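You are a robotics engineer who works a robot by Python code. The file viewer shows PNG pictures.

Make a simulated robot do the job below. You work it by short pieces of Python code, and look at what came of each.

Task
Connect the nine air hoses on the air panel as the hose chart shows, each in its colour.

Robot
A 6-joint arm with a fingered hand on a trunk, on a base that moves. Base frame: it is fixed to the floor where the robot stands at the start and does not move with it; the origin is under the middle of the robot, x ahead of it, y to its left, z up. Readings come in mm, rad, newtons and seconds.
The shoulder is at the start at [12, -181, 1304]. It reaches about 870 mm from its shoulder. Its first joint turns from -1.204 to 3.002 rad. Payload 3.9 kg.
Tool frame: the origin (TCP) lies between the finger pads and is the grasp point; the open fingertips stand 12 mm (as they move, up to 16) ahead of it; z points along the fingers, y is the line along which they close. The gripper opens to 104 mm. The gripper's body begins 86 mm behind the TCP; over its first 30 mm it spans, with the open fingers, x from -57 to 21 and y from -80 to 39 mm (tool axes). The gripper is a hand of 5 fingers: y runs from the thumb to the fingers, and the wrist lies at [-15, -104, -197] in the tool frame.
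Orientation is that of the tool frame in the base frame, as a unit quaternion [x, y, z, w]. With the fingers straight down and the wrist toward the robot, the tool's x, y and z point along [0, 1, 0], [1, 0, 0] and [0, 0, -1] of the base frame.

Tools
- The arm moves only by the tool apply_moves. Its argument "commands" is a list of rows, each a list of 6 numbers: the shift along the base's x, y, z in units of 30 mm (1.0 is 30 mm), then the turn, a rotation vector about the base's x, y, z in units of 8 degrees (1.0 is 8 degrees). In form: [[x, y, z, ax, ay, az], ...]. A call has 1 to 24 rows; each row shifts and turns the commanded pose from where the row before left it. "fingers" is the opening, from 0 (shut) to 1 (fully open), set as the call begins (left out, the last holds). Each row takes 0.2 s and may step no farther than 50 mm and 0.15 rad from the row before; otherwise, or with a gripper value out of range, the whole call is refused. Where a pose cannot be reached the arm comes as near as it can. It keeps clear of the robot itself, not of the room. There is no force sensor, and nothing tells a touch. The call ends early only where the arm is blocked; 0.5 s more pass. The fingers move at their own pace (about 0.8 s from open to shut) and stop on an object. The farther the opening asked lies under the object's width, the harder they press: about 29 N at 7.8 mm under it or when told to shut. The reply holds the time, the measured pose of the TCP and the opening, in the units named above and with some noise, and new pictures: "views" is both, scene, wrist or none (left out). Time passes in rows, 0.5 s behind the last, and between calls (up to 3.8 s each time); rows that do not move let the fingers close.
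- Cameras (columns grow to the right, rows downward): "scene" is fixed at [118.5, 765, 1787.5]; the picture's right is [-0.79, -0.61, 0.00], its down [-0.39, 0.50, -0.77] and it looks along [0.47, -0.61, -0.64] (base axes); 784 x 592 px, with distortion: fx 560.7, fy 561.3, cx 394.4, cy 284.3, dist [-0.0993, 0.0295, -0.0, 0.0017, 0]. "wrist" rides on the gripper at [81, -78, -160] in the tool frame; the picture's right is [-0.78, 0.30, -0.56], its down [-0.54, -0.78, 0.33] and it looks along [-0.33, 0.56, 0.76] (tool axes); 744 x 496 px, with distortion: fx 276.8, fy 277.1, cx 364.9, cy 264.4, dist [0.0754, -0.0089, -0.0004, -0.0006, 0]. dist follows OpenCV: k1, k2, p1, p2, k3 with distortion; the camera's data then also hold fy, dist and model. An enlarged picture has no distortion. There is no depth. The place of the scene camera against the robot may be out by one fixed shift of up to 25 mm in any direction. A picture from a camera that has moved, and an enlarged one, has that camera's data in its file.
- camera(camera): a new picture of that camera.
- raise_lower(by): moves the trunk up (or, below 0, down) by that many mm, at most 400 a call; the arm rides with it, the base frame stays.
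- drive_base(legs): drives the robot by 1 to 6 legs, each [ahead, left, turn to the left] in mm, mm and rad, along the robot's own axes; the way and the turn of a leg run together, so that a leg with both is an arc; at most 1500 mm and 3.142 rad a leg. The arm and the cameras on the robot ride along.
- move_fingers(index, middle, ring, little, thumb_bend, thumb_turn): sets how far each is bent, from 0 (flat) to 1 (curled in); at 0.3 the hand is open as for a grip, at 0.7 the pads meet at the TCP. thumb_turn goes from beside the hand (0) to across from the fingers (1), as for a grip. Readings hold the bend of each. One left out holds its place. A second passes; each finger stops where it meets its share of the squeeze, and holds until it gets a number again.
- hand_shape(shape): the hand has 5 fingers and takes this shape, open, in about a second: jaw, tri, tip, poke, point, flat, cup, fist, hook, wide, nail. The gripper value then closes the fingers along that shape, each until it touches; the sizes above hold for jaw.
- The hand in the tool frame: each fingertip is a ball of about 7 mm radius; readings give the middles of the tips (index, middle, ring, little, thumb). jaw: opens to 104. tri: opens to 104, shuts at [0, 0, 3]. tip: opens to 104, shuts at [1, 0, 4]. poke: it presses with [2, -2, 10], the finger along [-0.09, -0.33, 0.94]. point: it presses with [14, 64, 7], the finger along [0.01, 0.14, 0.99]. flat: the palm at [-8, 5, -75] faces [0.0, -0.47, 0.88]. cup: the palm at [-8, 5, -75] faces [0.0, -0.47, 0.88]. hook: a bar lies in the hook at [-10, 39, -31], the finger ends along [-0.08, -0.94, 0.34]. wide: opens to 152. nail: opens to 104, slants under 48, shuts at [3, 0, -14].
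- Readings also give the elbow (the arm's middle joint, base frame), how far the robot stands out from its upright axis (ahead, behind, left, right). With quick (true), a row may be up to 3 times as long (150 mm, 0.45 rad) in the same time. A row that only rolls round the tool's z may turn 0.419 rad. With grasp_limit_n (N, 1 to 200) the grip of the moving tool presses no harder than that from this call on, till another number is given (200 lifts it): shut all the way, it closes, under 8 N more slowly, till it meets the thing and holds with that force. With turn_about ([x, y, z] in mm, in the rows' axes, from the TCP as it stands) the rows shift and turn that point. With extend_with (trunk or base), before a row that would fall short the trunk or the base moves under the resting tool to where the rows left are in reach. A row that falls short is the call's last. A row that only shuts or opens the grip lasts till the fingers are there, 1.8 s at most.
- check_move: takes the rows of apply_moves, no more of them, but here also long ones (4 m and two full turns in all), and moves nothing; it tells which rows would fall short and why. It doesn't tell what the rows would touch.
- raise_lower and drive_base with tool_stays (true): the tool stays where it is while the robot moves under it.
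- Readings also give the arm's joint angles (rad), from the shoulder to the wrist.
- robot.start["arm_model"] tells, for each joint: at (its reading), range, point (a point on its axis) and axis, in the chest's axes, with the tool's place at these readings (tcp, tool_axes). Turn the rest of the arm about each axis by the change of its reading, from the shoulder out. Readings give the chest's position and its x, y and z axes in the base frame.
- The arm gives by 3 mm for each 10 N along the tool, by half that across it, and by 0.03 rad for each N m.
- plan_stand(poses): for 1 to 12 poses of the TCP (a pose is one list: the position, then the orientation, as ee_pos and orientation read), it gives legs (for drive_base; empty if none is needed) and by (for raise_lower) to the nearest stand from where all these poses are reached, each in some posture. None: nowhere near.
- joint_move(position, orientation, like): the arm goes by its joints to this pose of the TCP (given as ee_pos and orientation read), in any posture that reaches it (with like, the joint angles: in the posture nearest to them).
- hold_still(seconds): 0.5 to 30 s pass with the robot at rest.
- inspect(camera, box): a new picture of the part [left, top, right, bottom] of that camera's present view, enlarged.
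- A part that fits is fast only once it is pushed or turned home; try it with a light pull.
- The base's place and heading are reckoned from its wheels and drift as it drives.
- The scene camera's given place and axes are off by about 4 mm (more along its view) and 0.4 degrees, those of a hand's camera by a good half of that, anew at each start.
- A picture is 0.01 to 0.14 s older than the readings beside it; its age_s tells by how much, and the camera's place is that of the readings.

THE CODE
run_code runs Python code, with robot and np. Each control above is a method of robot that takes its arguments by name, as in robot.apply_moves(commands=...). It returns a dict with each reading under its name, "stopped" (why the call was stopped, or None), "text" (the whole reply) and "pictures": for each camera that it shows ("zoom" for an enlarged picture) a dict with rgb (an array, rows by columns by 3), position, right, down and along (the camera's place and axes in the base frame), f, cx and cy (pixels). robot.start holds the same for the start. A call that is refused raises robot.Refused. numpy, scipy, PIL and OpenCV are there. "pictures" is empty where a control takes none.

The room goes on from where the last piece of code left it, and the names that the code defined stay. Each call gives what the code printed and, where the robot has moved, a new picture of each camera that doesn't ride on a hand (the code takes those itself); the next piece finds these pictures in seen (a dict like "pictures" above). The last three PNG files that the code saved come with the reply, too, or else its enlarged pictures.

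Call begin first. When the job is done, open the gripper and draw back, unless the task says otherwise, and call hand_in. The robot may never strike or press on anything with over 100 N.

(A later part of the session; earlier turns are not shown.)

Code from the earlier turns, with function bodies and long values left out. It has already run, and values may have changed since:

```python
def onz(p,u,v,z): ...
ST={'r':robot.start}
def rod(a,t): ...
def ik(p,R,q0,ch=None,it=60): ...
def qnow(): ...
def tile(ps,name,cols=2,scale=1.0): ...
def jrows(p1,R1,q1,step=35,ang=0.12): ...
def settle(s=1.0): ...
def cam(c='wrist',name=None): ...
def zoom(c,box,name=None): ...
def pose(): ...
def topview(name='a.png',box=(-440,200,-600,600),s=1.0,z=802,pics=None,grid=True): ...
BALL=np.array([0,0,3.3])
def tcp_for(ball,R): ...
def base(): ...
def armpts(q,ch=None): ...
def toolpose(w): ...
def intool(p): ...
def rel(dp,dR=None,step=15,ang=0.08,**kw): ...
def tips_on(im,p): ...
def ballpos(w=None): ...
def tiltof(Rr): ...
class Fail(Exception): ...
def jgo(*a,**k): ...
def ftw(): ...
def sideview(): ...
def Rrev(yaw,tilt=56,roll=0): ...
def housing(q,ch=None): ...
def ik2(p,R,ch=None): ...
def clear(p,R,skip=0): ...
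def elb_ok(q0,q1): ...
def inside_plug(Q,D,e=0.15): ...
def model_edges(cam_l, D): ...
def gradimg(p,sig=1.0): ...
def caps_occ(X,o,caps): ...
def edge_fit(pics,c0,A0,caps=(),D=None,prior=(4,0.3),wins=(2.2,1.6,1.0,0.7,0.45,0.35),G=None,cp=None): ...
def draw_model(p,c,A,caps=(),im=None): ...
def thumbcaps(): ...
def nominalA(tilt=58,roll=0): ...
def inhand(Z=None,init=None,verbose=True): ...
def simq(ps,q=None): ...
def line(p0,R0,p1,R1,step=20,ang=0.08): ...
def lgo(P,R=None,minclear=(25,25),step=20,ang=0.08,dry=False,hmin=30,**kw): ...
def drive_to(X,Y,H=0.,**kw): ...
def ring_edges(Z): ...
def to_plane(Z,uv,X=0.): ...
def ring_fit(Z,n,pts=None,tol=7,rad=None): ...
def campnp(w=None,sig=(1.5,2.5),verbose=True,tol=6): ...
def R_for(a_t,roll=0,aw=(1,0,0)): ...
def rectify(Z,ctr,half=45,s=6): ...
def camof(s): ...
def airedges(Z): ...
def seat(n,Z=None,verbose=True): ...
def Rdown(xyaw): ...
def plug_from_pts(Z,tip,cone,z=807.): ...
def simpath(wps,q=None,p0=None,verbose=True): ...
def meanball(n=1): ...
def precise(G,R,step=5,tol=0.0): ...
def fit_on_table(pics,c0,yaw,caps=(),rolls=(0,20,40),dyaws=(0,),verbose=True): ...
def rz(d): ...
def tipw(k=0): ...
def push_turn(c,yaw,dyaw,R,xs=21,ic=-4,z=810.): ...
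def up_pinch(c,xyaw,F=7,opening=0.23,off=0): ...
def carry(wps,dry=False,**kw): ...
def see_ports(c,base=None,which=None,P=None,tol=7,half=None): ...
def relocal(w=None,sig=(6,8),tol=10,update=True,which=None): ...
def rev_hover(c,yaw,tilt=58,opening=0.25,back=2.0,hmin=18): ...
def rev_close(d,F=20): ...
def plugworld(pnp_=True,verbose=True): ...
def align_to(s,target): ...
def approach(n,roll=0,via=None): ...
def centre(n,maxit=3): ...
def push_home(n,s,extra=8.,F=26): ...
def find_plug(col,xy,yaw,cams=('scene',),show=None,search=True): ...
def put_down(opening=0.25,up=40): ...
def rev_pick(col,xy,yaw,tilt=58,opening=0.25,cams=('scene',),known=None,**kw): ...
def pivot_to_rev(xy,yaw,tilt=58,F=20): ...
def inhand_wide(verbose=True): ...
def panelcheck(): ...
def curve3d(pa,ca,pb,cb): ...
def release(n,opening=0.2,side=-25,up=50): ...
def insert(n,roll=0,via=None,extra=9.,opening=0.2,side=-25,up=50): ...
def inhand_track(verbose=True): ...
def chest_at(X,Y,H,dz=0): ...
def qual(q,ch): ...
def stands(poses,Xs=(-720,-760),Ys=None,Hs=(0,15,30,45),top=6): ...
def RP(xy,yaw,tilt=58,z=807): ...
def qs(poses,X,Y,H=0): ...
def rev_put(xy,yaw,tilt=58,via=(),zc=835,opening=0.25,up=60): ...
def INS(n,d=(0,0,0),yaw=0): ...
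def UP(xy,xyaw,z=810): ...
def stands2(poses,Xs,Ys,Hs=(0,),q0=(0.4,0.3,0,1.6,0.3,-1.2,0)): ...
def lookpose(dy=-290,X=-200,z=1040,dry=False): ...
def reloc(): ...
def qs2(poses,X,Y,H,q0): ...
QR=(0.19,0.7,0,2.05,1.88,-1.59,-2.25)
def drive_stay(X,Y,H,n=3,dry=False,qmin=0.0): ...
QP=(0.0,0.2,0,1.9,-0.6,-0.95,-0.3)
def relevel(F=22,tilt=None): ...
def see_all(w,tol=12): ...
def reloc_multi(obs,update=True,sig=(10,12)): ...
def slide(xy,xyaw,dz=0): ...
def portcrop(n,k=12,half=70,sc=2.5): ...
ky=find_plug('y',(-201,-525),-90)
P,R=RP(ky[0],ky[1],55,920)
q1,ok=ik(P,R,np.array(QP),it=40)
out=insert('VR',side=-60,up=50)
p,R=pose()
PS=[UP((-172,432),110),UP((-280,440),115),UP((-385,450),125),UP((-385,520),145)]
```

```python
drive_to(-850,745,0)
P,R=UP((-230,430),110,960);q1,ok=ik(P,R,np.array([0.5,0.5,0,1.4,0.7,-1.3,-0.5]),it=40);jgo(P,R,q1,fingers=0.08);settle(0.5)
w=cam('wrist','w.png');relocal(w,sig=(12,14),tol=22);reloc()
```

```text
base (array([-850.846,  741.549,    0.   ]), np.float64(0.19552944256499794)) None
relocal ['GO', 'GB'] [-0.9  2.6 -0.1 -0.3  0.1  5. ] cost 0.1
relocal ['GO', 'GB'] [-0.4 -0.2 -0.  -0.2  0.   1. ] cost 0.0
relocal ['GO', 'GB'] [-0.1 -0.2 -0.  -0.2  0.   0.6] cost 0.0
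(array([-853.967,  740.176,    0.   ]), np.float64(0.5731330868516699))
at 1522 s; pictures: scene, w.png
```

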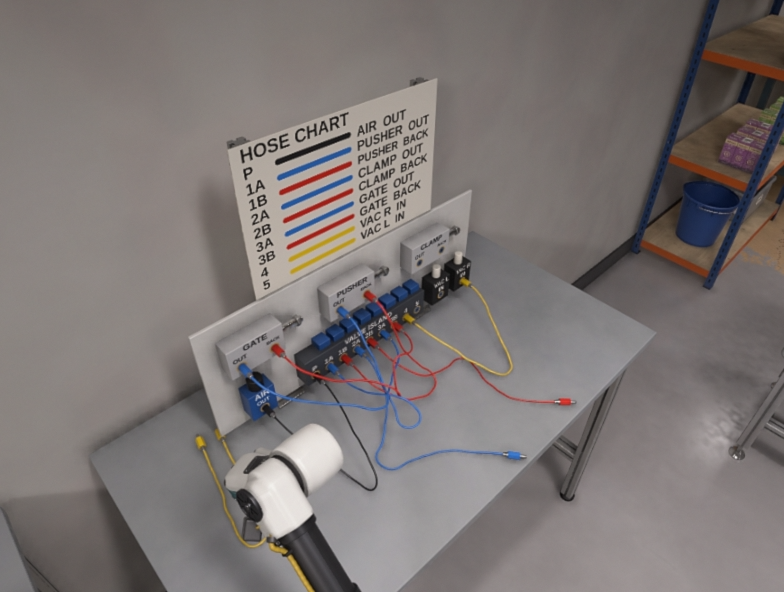

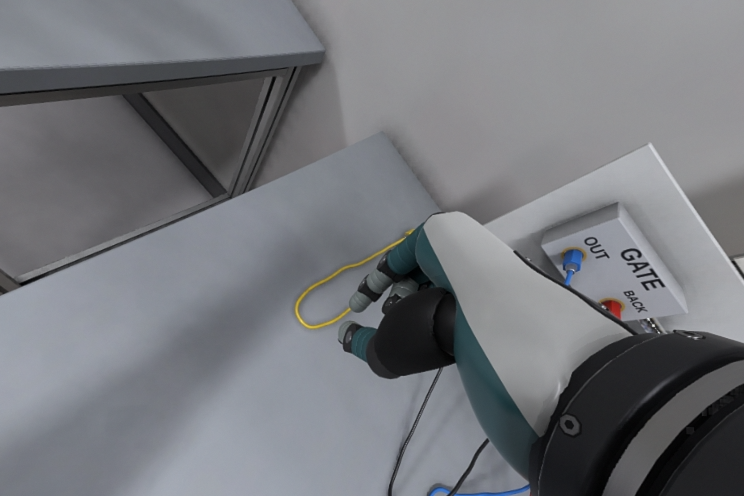

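```python
print(onz(w,298,310,802).round(),onz(w,312,327,802).round())
TL=rod(np.array([1.,0,0]),np.radians(-4))
def slide(xy,xyaw,dz=0):
    b=meanball();p,R=pose();R1=Rdown(xyaw)@TL;d=np.r_[np.array(xy)-b[:2],dz]
    carry([(p+R@BALL+d-R1@BALL,R1)],step=12);b=meanball();print(b.round(1));return b
R=Rdown(110)@TL;lgo(tcp_for([-160,429,850],R),R);settle(0.5);precise([-160,429,820],R,step=10);settle(0.5)
rel(np.array([-160,429,808])-meanball(),step=3);settle(0.5);print(meanball())
ims=[cam('wrist')['rgb']]
for xy,yw in (((-230,435),110),((-310,445),115)):
    slide(xy,yw);ims.append(cam('wrist')['rgb'])
tile(ims,'a.png',3,0.7)
```

```text
[-189.  444.  802.] [-190.  417.  802.]
[-158.67   428.06   810.567]
[-228.8  436.2  810.3]
[-311.8  444.2  809.6]
at 1532 s; pictures: scene, a.png
```

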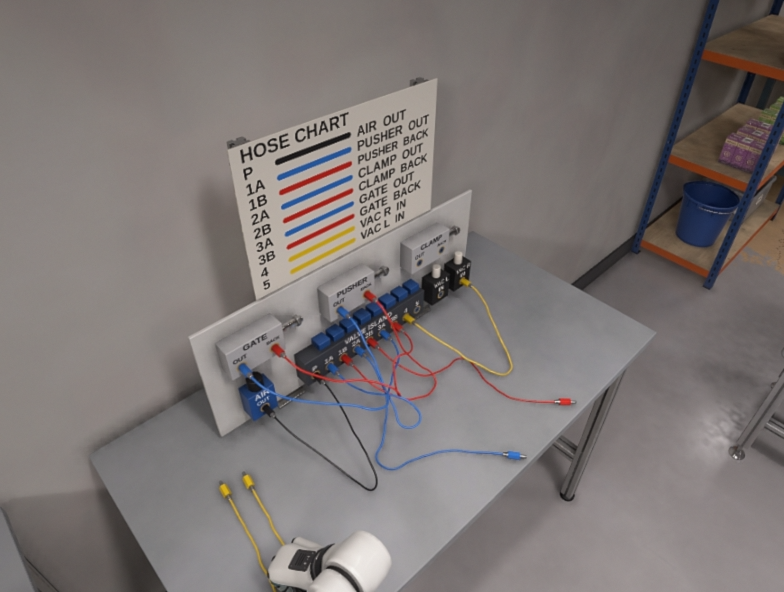

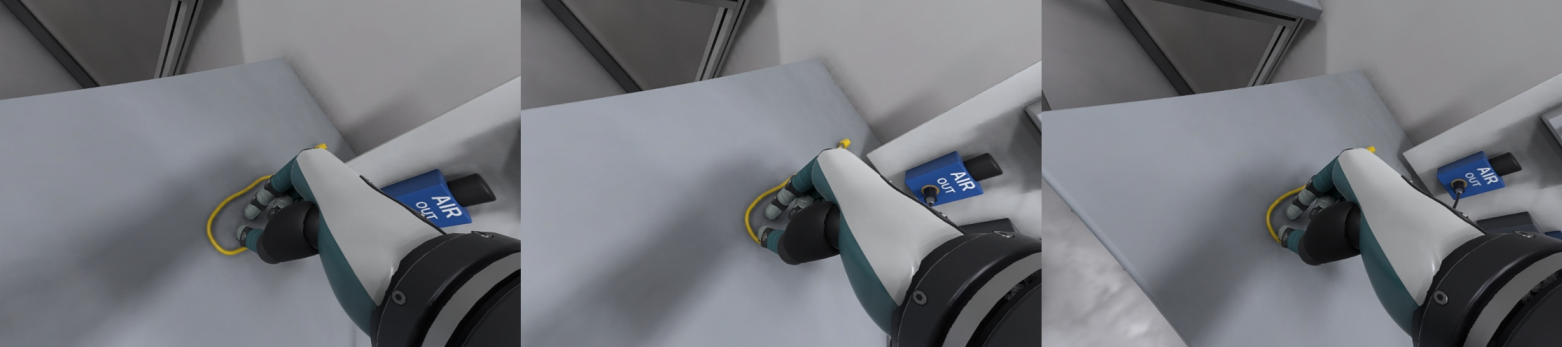

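```python
for xy,yw in (((-380,470),125),((-388,535),145)):
    slide(xy,yw,0.5)
rel([10,-8,2],step=5);rel([0,0,60],step=15)
lgo(*UP((-300,400),100,980),fingers=0.25);settle(0.5)
w=cam('wrist','w.png')
topview('a.png',box=(-440,120,200,600),s=1.5);
```

```text
[-381.6  469.3  810.5]
[-387.6  535.8  810.2]
at 1541 s; pictures: scene, w.png, a.png
```

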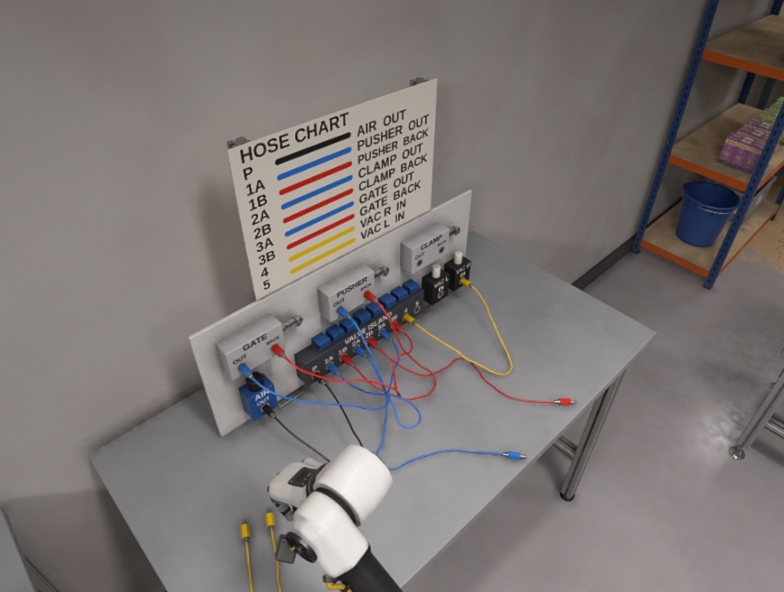

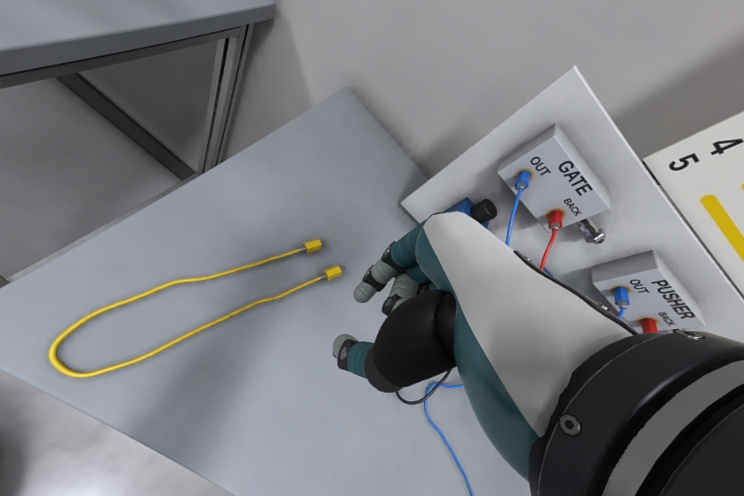

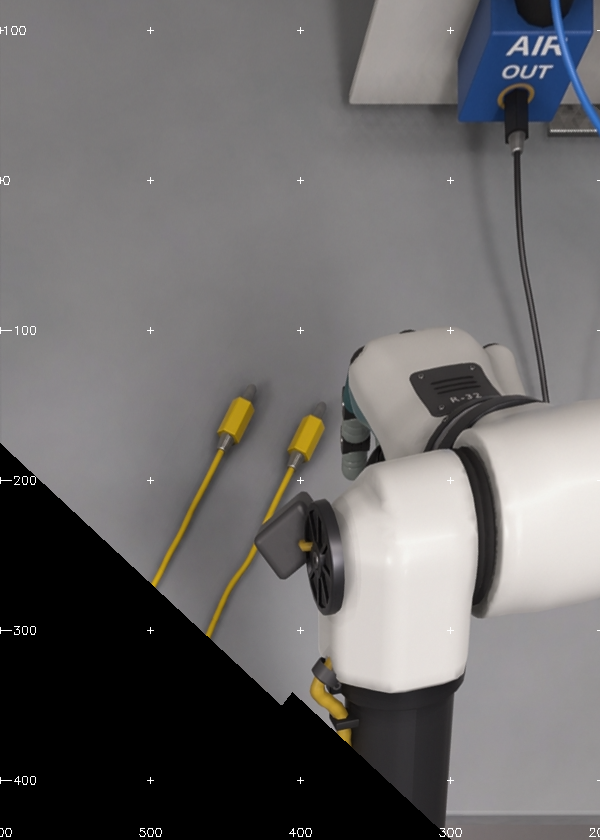

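```python
ky=find_plug('y',(-174,397),-27);kw_=find_plug('y',ky[0],ky[1],cams=('wrist',));print(ky[:2],kw_[:2])
PS=[RP(ky[0],ky[1],57,900),RP(ky[0],ky[1],57),RP((-280,350),-55,56,950),RP((-350,290),-70,56,1070)]
qs2(PS,*base()[0][:2],0,QP)
kk=((ky[0]+kw_[0])/2,(ky[1]+kw_[1])/2,ky[2])
P,R=RP(kk[0],kk[1],57,930);q1,ok=ik(P,R,np.array(QP),it=40)
rows,ps=jrows(P,R,q1,35,0.12);print(np.array([p for p,_ in ps])[::3].round())
jgo(P,R,q1)
out=rev_pick('y',kk[0],kk[1],tilt=57,known=kk);tile(out,'a.png',3)
```

```text
plug [-175.498  397.168  806.862] yaw -25.9 pitch 0.5 score 129/174
plug [-172.228  398.341  806.765] yaw -26.2 pitch 0.5 score 132/168
(array([-175.615,  397.208,  807.083]), np.float64(-25.943595982105812)) (array([-172.429,  398.403,  807.079]), np.float64(-26.230918413081653))
(np.float64(-853.967329015626), np.float64(740.1755545675882), 0)
   (True, 0.5, [0.53, 0.37, 1.57, 0.68, -0.95, -1.51], [166.0, 315.0], [-658.0, 443.0, 929.0])
   (True, 0.3, [0.48, 0.32, 1.37, 0.76, -0.75, -1.7], [69.0, 318.0], [-668.0, 457.0, 917.0])
   (True, 0.44, [0.33, 0.36, 1.96, 0.05, -1.15, -0.84], [200.0, 405.0], [-712.0, 447.0, 900.0])
   (True, 0.22, [0.44, 0.63, 2.18, 0.08, -1.56, -0.57], [302.0, 442.0], [-697.0, 366.0, 955.0])
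[[-299.  401.  982.]
 [-267.  403.  964.]
 [-233.  403.  949.]
 [-202.  402.  938.]
 [-177.  399.  932.]]
plug [-173.562  399.098  806.913] yaw -25.8 pitch -0.2 score 139/157
 wrist offset [ 0.052  1.314 -0.084]
ball z 808.9 widths 9.0 9.3
inhand c [-0.263 -2.536  6.087] tilt 56.0 yaw -2.7 tip [-14.798  -3.759  27.61 ] score 100/112
  inhand c [-0.3 -2.5  6.1] tilt 56.0 yaw -2.7 q 0.88
at 1553 s; pictures: scene, a.png
```

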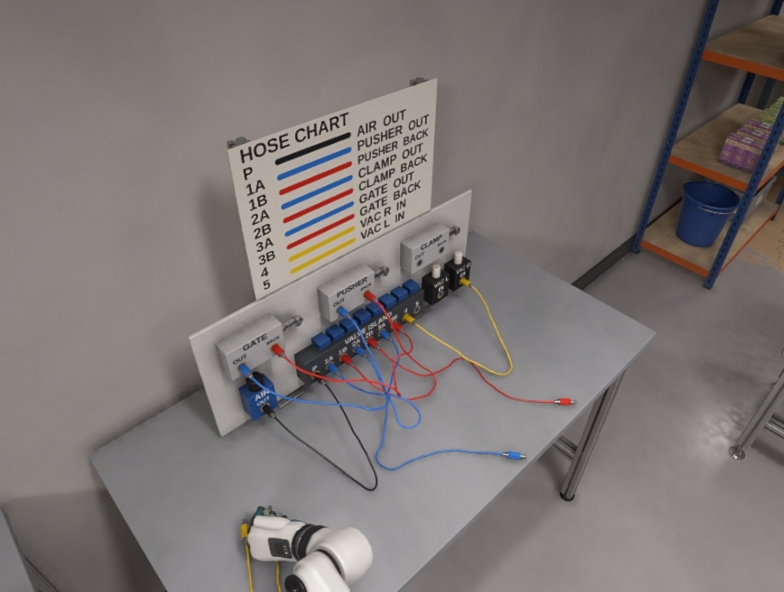

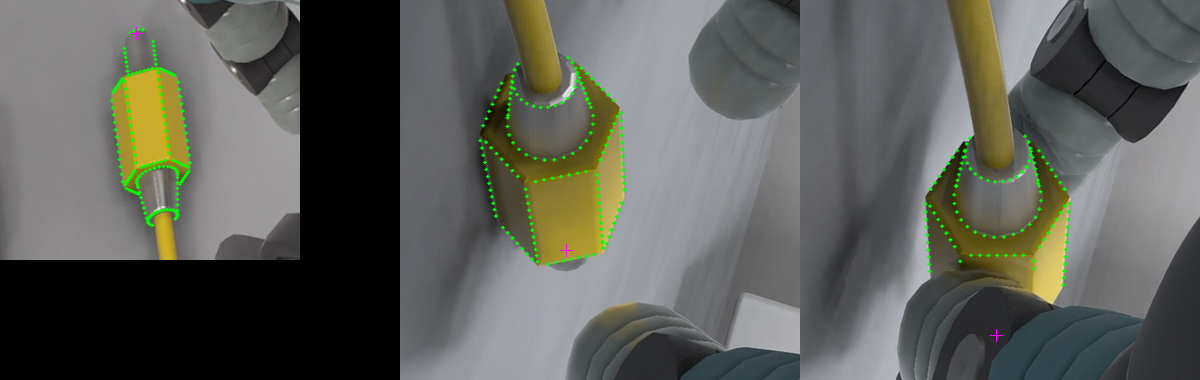

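```python
rel([0,0,30],step=10);carry([RP((-240,370),-45,57,930),RP((-320,330),-65,56,1060)]);inhand_track()
b,h=base();drive_to(b[0]-80,b[1],0)
p,R=pose();lgo(p+[-10,-20,100],R,step=12);print(pose()[0],qnow().round(2))
ims=[]
for i in range(3):
    b,h=base();drive_to(b[0],b[1]-110,0);ims.append(zoom('scene',[220,365,520,590])['rgb'])
inhand_track();print(pose()[0]);tile(ims,'a.png',3,0.65)
```

```text
inhand c [-0.9 -1.3  6.5] tilt 54.7 yaw -0.9 q 0.88
base (array([-933.278,  741.913,    0.   ]), np.float64(0.4585415278255051)) None
[-410.564  314.131 1162.5  ] [ 0.8   0.5   0.    2.13  0.12 -1.81 -0.81]
base (array([-929.769,  630.617,    0.   ]), np.float64(0.5158373073385875)) None
base (array([-931.647,  522.711,    0.   ]), np.float64(0.8023162049039977)) None
base (array([-932.79 ,  407.772,    0.   ]), np.float64(-0.28630360584456577)) None
  inhand c [-0.8 -1.3  6.5] tilt 49.9 yaw -1.5 q 0.89
[-418.651  -30.206 1160.6  ]
at 1573 s; pictures: scene, a.png
```

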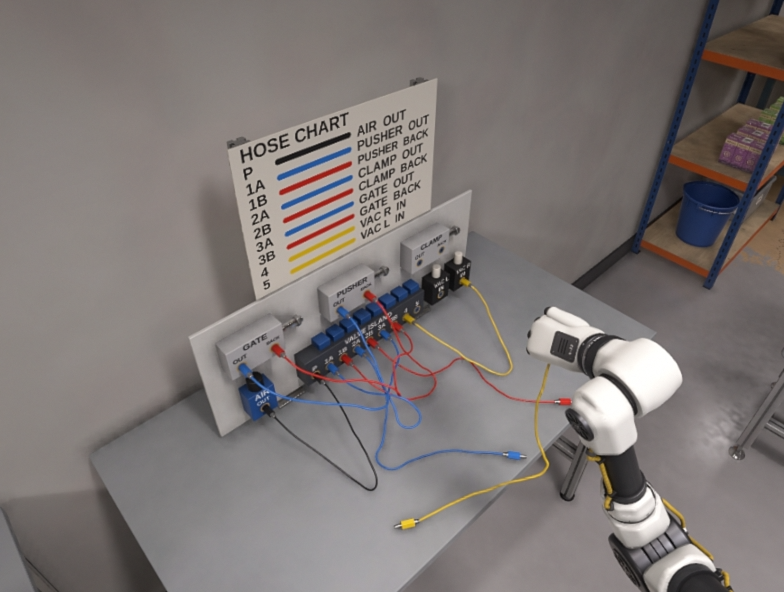

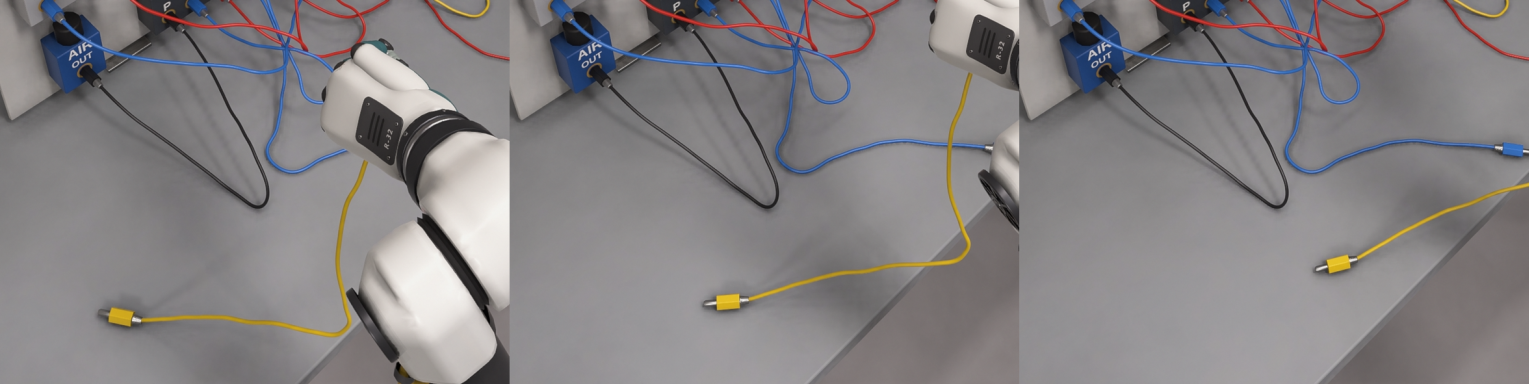

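```python
b,h=base();drive_to(b[0]+150,b[1]-40,0);ims=[zoom('scene',[330,330,630,555])['rgb']]
for i in range(2):
    b,h=base();drive_to(b[0],b[1]-90,0);ims.append(zoom('scene',[330,330,630,555])['rgb'])
inhand_track();print(pose()[0]);tile(ims,'a.png',3,0.65)
```

```text
base (array([-777.479,  368.616,    0.   ]), np.float64(-0.2290078263314834)) None
base (array([-785.143,  273.486,    0.   ]), np.float64(-0.28630360584456577)) None
base (array([-784.421,  184.791,    0.   ]), np.float64(-0.4581909443838129)) None
  inhand c [-1.  -1.3  6.7] tilt 49.1 yaw -1.4 q 0.87
[-271.054 -257.092 1160.1  ]
at 1581 s; pictures: scene, a.png
```

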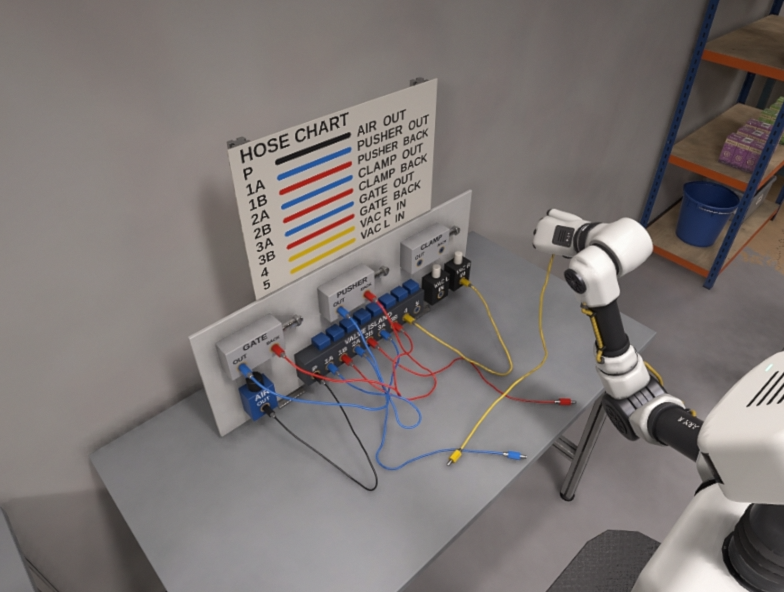

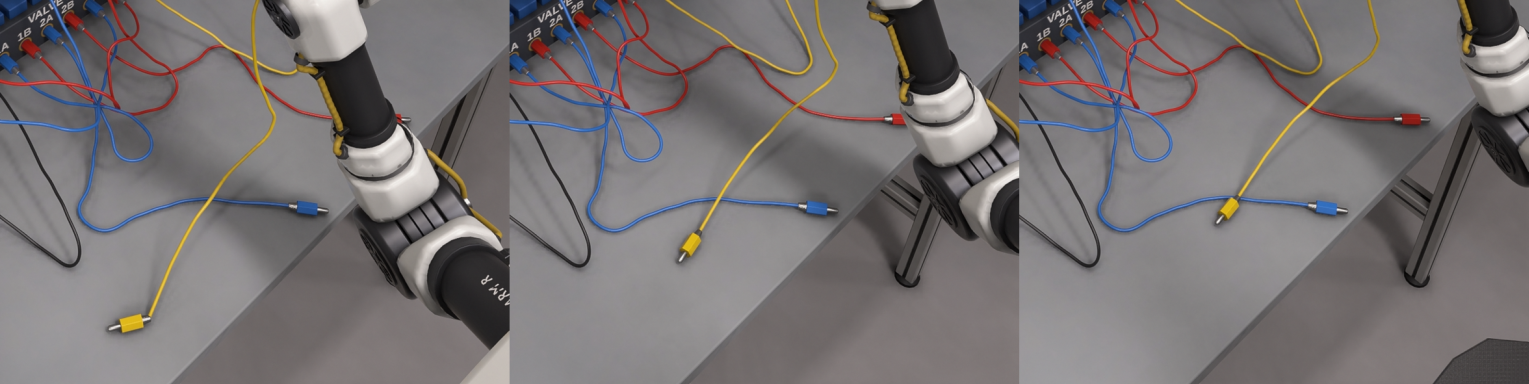

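```python
ims=[]
for dx,dy in ((-50,-75),(-130,-20),(-30,-45)):
    b,h=base();drive_to(b[0]+dx,b[1]+dy,0);ims.append(zoom('scene',[380,300,680,525])['rgb'])
inhand_track();print(pose()[0]);tile(ims,'a.png',3,0.65)
```

```text
base (array([-829.311,  110.214,    0.   ]), np.float64(-0.5154867238968953)) None
base (array([-962.178,   92.009,    0.   ]), np.float64(-0.63007828292306)) None
base (array([-989.021,   39.594,    0.   ]), np.float64(-0.5727825034099776)) None
  inhand c [-1.1 -0.8  6.5] tilt 47.3 yaw -2.9 q 0.85
[-485.261 -399.753 1161.5  ]
at 1589 s; pictures: scene, a.png
```

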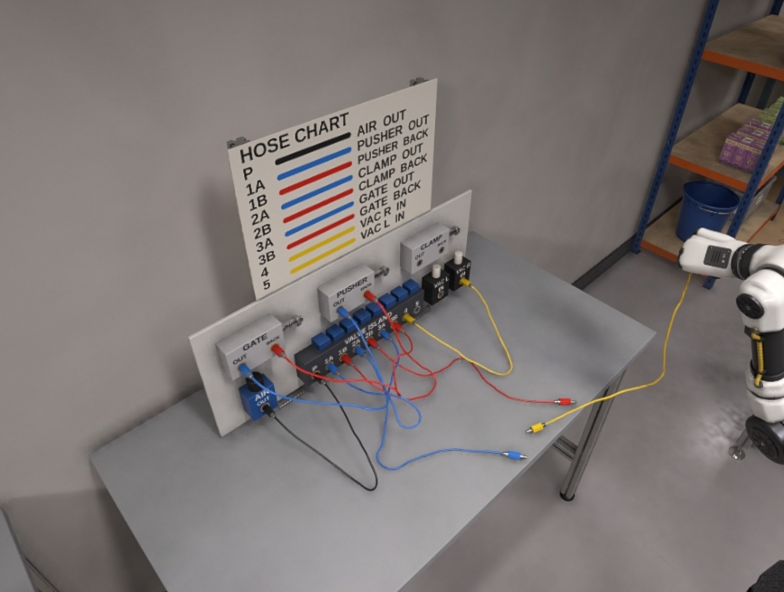

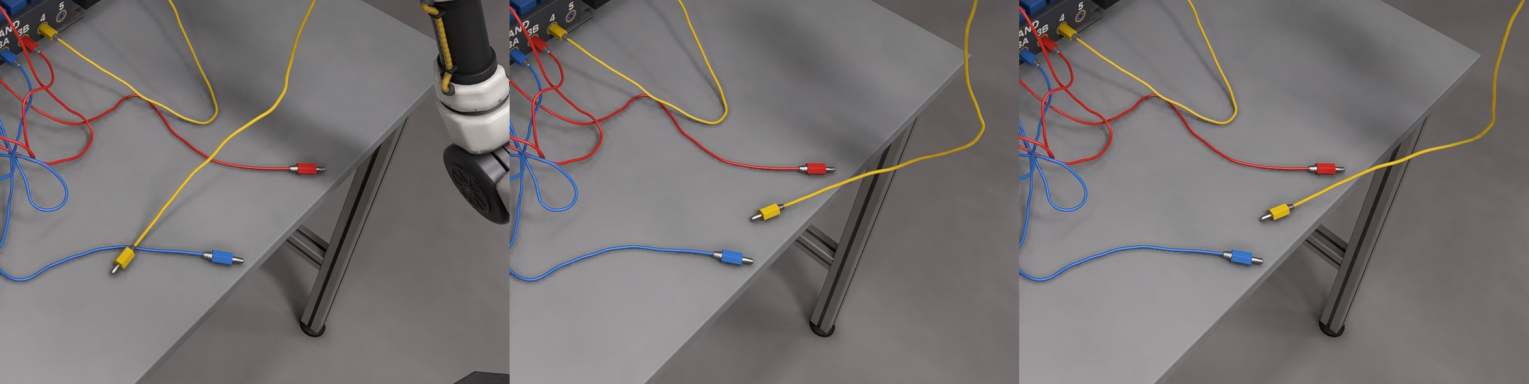

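```python
ims=[]
b,h=base();drive_to(b[0]+150,b[1]+5,0);ims.append(zoom('scene',[420,270,720,495])['rgb'])
p,R=pose();lgo(p+[0,0,-90],R,step=12);b,h=base();drive_to(b[0],b[1]-75,0);ims.append(zoom('scene',[420,270,720,495])['rgb'])
p,R=pose();lgo(p+[10,0,-110],R,step=12);b,h=base();drive_to(b[0]+40,b[1]-65,0);ims.append(zoom('scene',[420,270,720,495])['rgb']);print(pose()[0]);inhand_track()
tile(ims,'a.png',3,0.65)
```

```text
base (array([-841.643,   50.101,    0.   ]), np.float64(-0.63007828292306)) None
base (array([-839.017,  -27.702,    0.   ]), np.float64(-0.6873740624361424)) None
base (array([-799.251,  -88.756,    0.   ]), np.float64(-1.0311487395146366)) None
[-285.199 -535.829  962.1  ]
  inhand c [-1.2 -0.9  6.6] tilt 47.6 yaw -2.6 q 0.81
at 1601 s; pictures: scene, a.png
```

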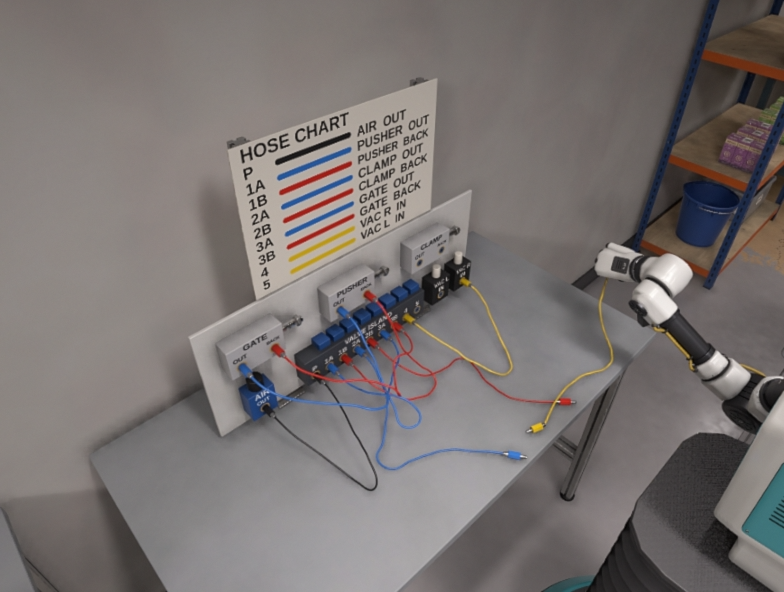

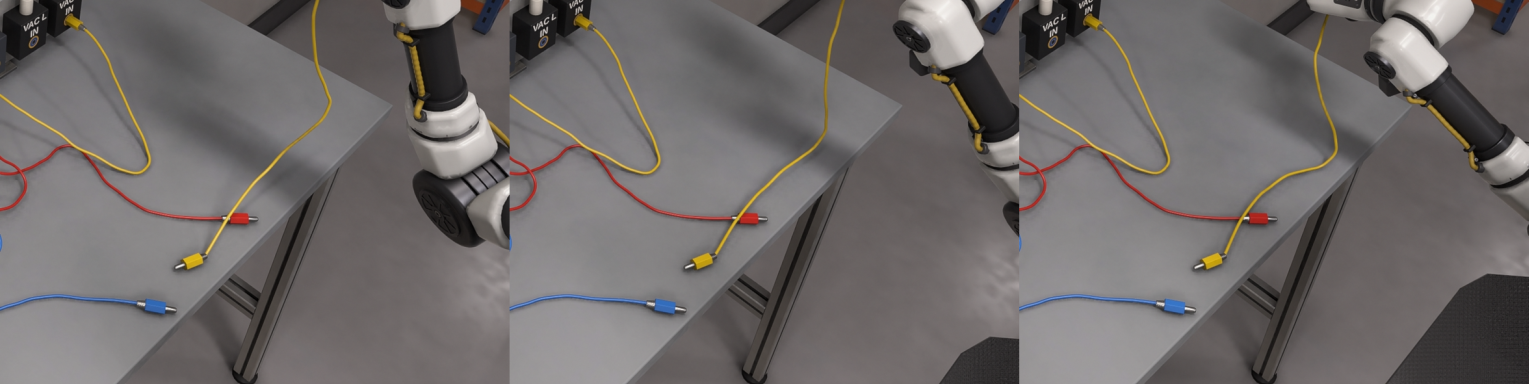

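```python
carry([RP((-240,-540),-72,56,860)])
Z=rev_put((-228,-540),-72,56,zc=835,up=70)
lgo(*RP((-230,-480),-50,56,1020));lookpose(z=1080,X=-200);reloc()
ky=find_plug('y',(-378,-130),70);print(ky[:2])
topview('a.png',box=(-450,100,-600,200),s=1.5)
PS=[RP(ky[0],ky[1],58,900),RP(ky[0],ky[1]),RP((-320,-120),ky[1],58,830)]
o=stands2(PS,Xs=(-780,-830),Ys=range(-400,60,40),Hs=(15,25,35),q0=QR)
```

```text
relocal ['5', 'VL', 'CO', 'CB'] [ 2.8  5.9  0.9  1.8  0.2 10.7] cost 1.3
relocal ['5', 'VL', 'PB', 'CO', 'CB'] [0.2 0.1 1.1 1.5 0.6 0.1] cost 0.8
(array([-799.065,  -86.731,    0.   ]), np.float64(-0.4169248631312636))
plug [-383.39  -130.536  806.257] yaw 70.8 pitch 0.0 score 130/165
(array([-383.629, -129.995,  807.005]), np.float64(70.78867201911001))
(0.32, -830, -160, 25, [0.1, 0.52, 1.69, 1.66, -1.63, -2.42], [0.32, 0.76, 2.08, 1.86, -1.41, -2.2])
(0.32, -830, -320, 35, [0.18, 0.26, 1.69, 1.34, -1.53, -2.29], [0.38, 0.35, 2.08, 1.41, -1.49, -2.0])
(0.31, -830, -360, 35, [0.26, 0.13, 1.61, 1.21, -1.63, -2.3], [0.45, 0.19, 2.02, 1.27, -1.54, -2.02])
(0.29, -830, -200, 25, [0.15, 0.39, 1.68, 1.54, -1.66, -2.38], [0.37, 0.55, 2.08, 1.68, -1.54, -2.12])
at 1616 s; pictures: scene, a.png
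```

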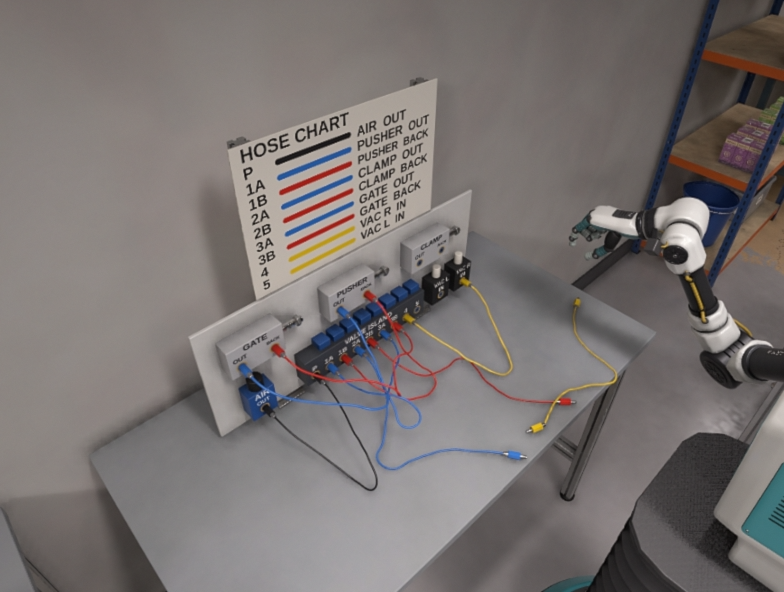

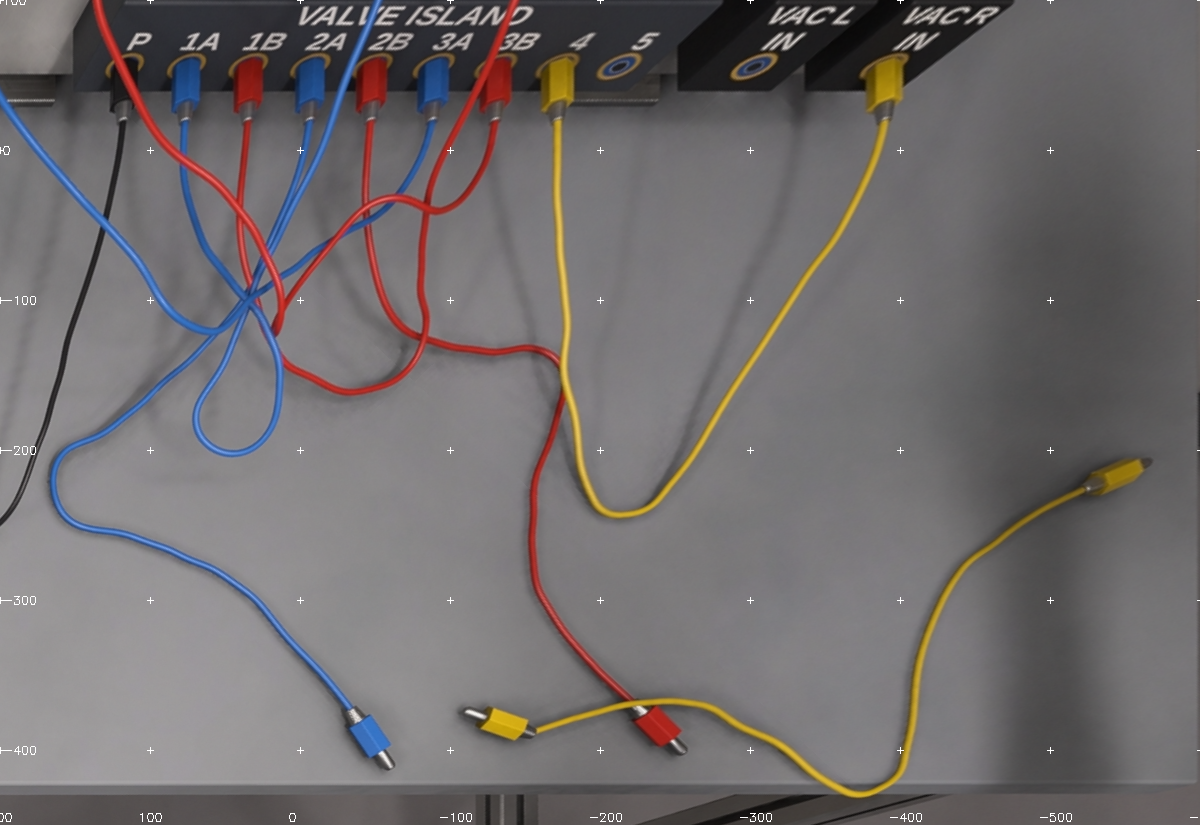

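```python
drive_to(-830,-170,0);drive_to(-830,-170,25);reloc();print(pose()[0])
P,R=RP(ky[0],ky[1],58,930);q1,ok=ik(P,R,np.array(QR),it=40)
rows,ps=jrows(P,R,q1,35,0.12);print(np.array([p for p,_ in ps])[::3].round())
jgo(P,R,q1);settle(0.5)
kw_=find_plug('y',ky[0],ky[1],cams=('wrist',));print(kw_[:2])
kk=((ky[0]+2*kw_[0])/3,(ky[1]+kw_[1])/2,kw_[2])
assert np.linalg.norm(ky[0]-kw_[0])<7
out=rev_pick('y',kk[0],kk[1],tilt=58,known=kk);tile(out,'a.png',3)
```

```text
base (array([-833.94, -171.67,    0.  ]), np.float64(-0.5315164221574283)) None
base (array([-828.717, -170.299,    0.   ]), np.float64(25.480767476781946)) None
relocal ['2A', '2B', '3A', '3B', '4', '5', 'PO', 'PB'] [ 0.3 -1.7  0.3  1.   0.2 -5. ] cost 0.5
relocal ['2A', '2B', '3A', '3B', '4', '5', 'PO', 'PB'] [ 0.4 -0.1  0.2  1.2  0.5  0.4] cost 0.5
(array([-827.814, -170.005,    0.   ]), np.float64(25.214445925752457))
[-214.196 -198.976 1082.5  ]
[[-214. -199. 1083.]
 [-229. -191. 1045.]
 [-247. -184. 1012.]
 [-267. -176.  983.]
 [-292. -165.  958.]
 [-322. -153.  940.]
 [-358. -141.  931.]
 [-385. -133.  932.]]
plug [-380.857 -126.613  806.843] yaw 70.5 pitch 0.2 score 121/164
(array([-380.842, -126.869,  807.025]), np.float64(70.53667906436229))
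plug [-382.165 -129.33   807.218] yaw 71.3 pitch -0.0 score 112/157
 wrist offset [-0.49  -0.044 -0.055]
ball z 807.8 widths 9.5 6.3
inhand c [-0.016  0.667  4.781] tilt 58.7 yaw 1.5 tip [-13.512   1.357  26.993] score 85/121
  inhand c [0.  0.6 4.7] tilt 58.7 yaw 1.4 q 0.71
Traceback (most recent call last):
  File "code237", line 9, in <module>
    out=rev_pick('y',kk[0],kk[1],tilt=58,known=kk);tile(out,'a.png',3)
  File "code92", line 9, in rev_pick
    if IH['q']<0.6 or ST['r']['width']<7 or np.linalg.norm(c-[-1,0,5])>4.5: tile(out,'a.png',3);raise Fail('poor grip')
                                                                                                ^^^^^^^^^^^^^^^^^^^^^^^
Fail: poor grip
at 1635 s; pictures: scene, a.png
```

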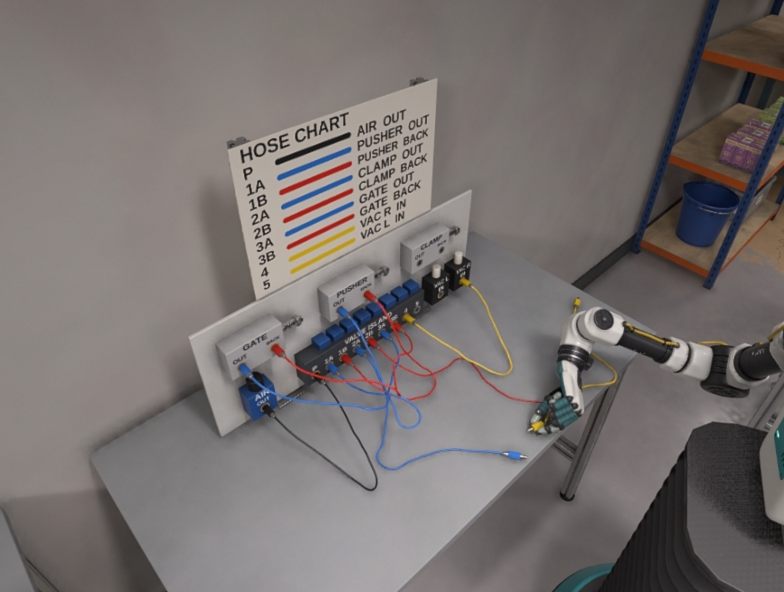

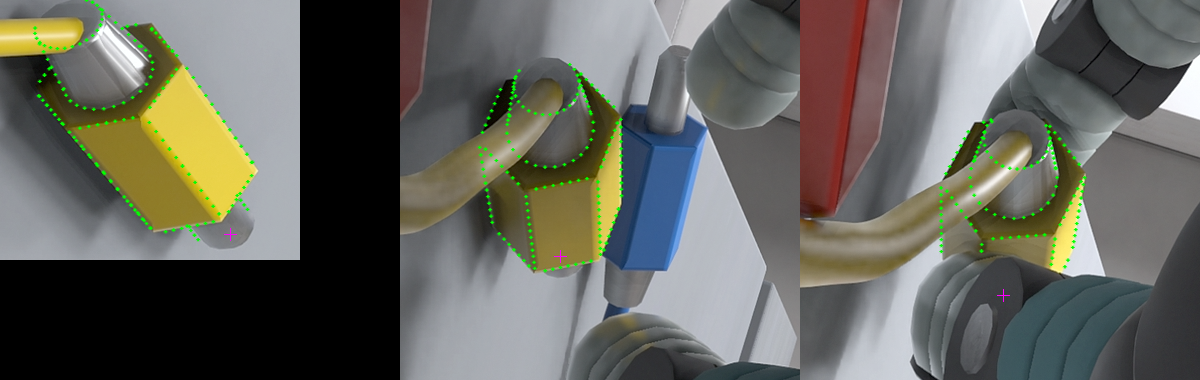

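```python
print(ST['r']['fingertips'][0],ST['r']['fingertips'][4])
ims=[]
for xy,yw,z in (((-360,-105),72,822),((-325,-80),62,822),((-290,-75),48,822)):
    carry([RP(xy,yw,58,z)]);settle(0.7);ims.append(inhand_track()[2])
tile(ims,'a.png',3,0.7)
```

```text
[1.0, 13.2, 5.4] [0.2, -12.3, 3.9]
  inhand c [-0.3  1.   5.2] tilt 58.5 yaw 1.1 q 0.90
  inhand c [-0.2  0.9  5. ] tilt 58.5 yaw 1.0 q 0.90
  inhand c [-0.2  0.9  5. ] tilt 58.2 yaw 1.2 q 0.91
at 1640 s; pictures: scene, a.png
```

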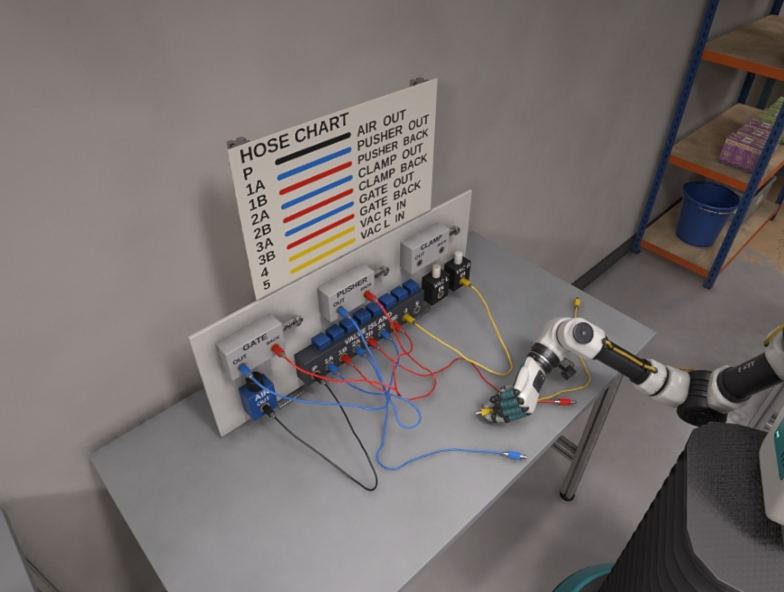

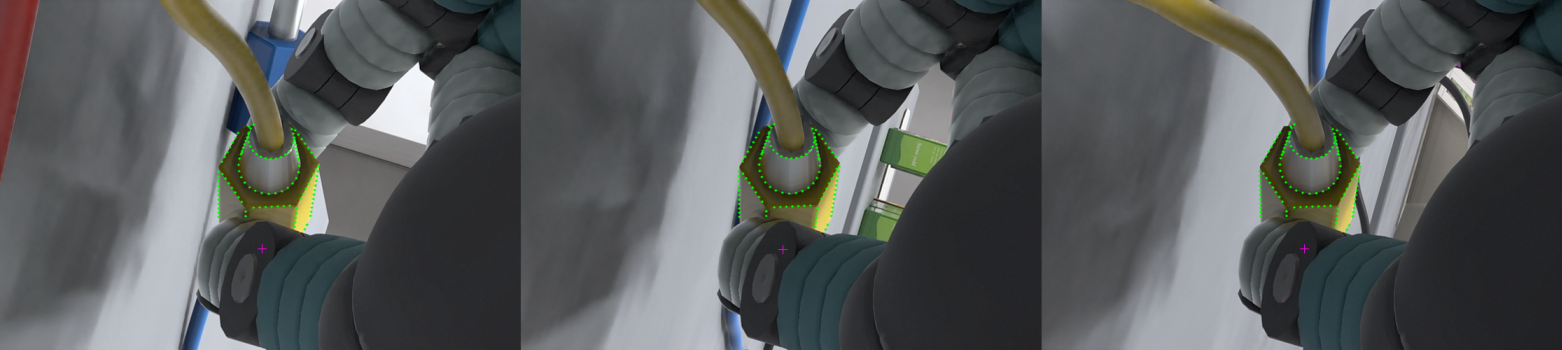

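```python
rel([0,0,60],step=12);lgo(*RP((-270,-120),42,58,950));inhand_track()
drive_stay(-780,-40,8,n=2)
lgo(*RP((-170,-170),12,58,950))
drive_stay(-722,80,0,n=2)
lgo(*RP((-95,-165),2,58,925));reloc();inhand_track();w=cam('wrist','w.png')
```

```text
inhand c [0.2 1.  5.6] tilt 57.5 yaw -1.2 q 0.91
base (array([-776.505,  -34.837,    0.   ]), np.float64(7.853824733288515)) None tool moved [ 0.4 -0.4  0.1] [ 0.35  0.58  0.    2.06  1.61 -1.44 -1.92]
base (array([-723.579,   74.004,    0.   ]), np.float64(-0.3967675165953411)) None tool moved [-0.6 -1.   0.8] [ 0.33  0.71  0.    1.98  1.46 -1.16 -1.78]
relocal ['1A', '2A', '2B', '3A', '4', '5', 'CO', 'CB', 'VL'] [-0.   1.4 -0.2  1.8  1.3  6.7] cost 1.9
relocal ['1A', '2A', '2B', '3A', '4', '5', 'CO', 'CB', 'VL'] [ 0.1 -0.2 -0.2  1.9  1.1  0.6] cost 1.9
(array([-725.844,   71.932,    0.   ]), np.float64(0.02107922497179637))
  inhand c [-0.2  0.3  4.8] tilt 55.1 yaw 0.3 q 0.90
at 1659 s; pictures: scene, w.png
```

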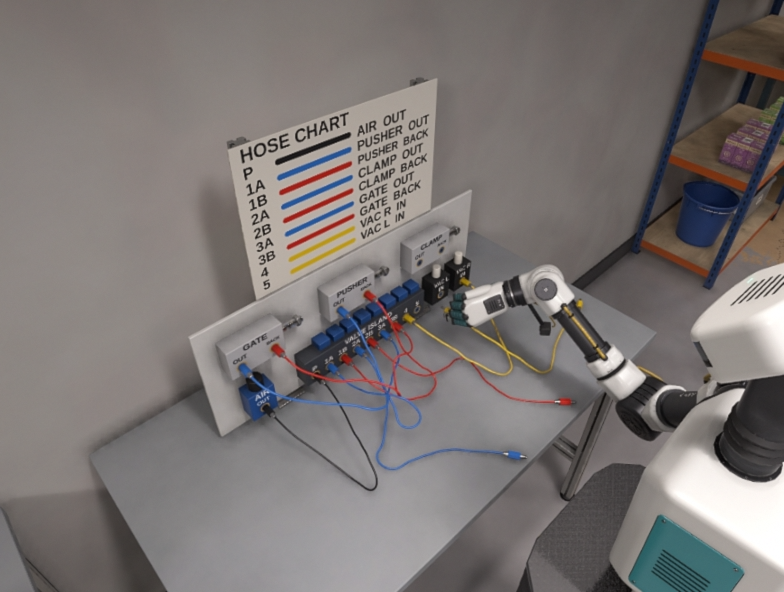

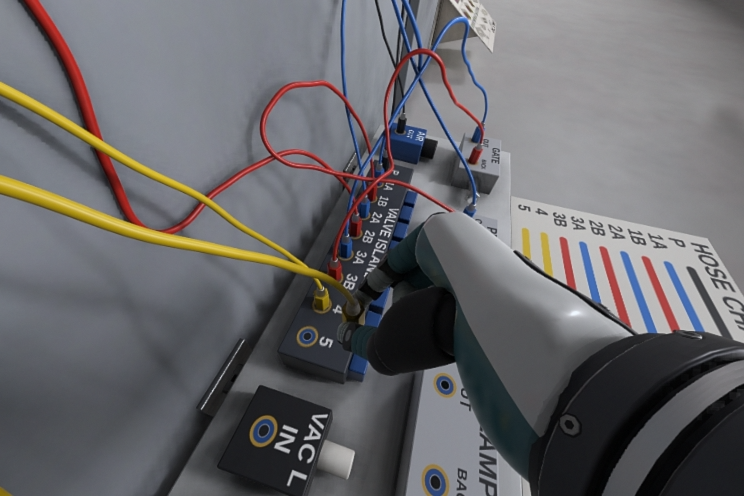

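```python
out=insert('5',side=-30,up=60);tile(out,'b.png',3)
p,R=pose();lgo(p+[-70,0,110],R);lookpose(dy=-290,z=1100,X=-220);drive_to(-730,-30,0);reloc()
topview('a.png',box=(-450,100,-600,200),s=1.5);
```

```text
inhand c [-0.2  0.3  4.9] tilt 55.1 yaw 0.5 q 0.89
  pnp {'2A': 0.3, '3A': 0.6, '3B': 0.5, '5': 0.9, 'GB': 0.3, 'PO': 0.7, 'PB': 0.3, 'VL': 1.0} [ 0.2  1.2 -0.   2.5 -0.2  0.7] cost 1.8
pre [-21.6   3.3  21. ] [ 1.     0.004 -0.003]
  inhand c [-0.2  0.2  4.8] tilt 55.2 yaw 0.3 q 0.88
  pnp {'3A': 0.4, 'AIR': 0.4, 'PO': 0.7, 'PB': 0.6, 'VL': 1.0} [-0.3  1.  -0.9  2.9  1.4  1.9] cost 1.9
at6 [-5.5 -0.5 -0.2] [ 1.     0.001 -0.005]
  5.00   1.20  -0.00  -0.70  55.00   0.86
 11.00   6.70  -0.10   0.50  55.00   0.85
 17.00   9.40  -0.20  -0.30  54.00   0.80
 23.00  13.00   1.10  -0.30  55.00   0.81
 15.50  13.00  -1.30  -0.30  55.00   0.78
seat 5 gap 1.93 roll 23 pitch 1.8 yaw 0.1 score 3.39
base (array([-732.064,  -25.11 ,    0.   ]), np.float64(0.13567078399796112)) None
relocal ['3A', '3B', '4', '5', 'PO', 'PB', 'CO', 'CB', 'VL'] [-0.2 -0.9  1.1 -0.2 -1.3  0.2] cost 0.7
relocal ['3A', '3B', '4', '5', 'PO', 'PB', 'CO', 'CB', 'VL'] [ 0.1 -0.   1.2 -0.3 -1.   0.2] cost 0.7
(array([-732.206,  -26.041,    0.   ]), np.float64(0.15781757337354743))
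at 1682 s; pictures: scene, b.png, a.png
```

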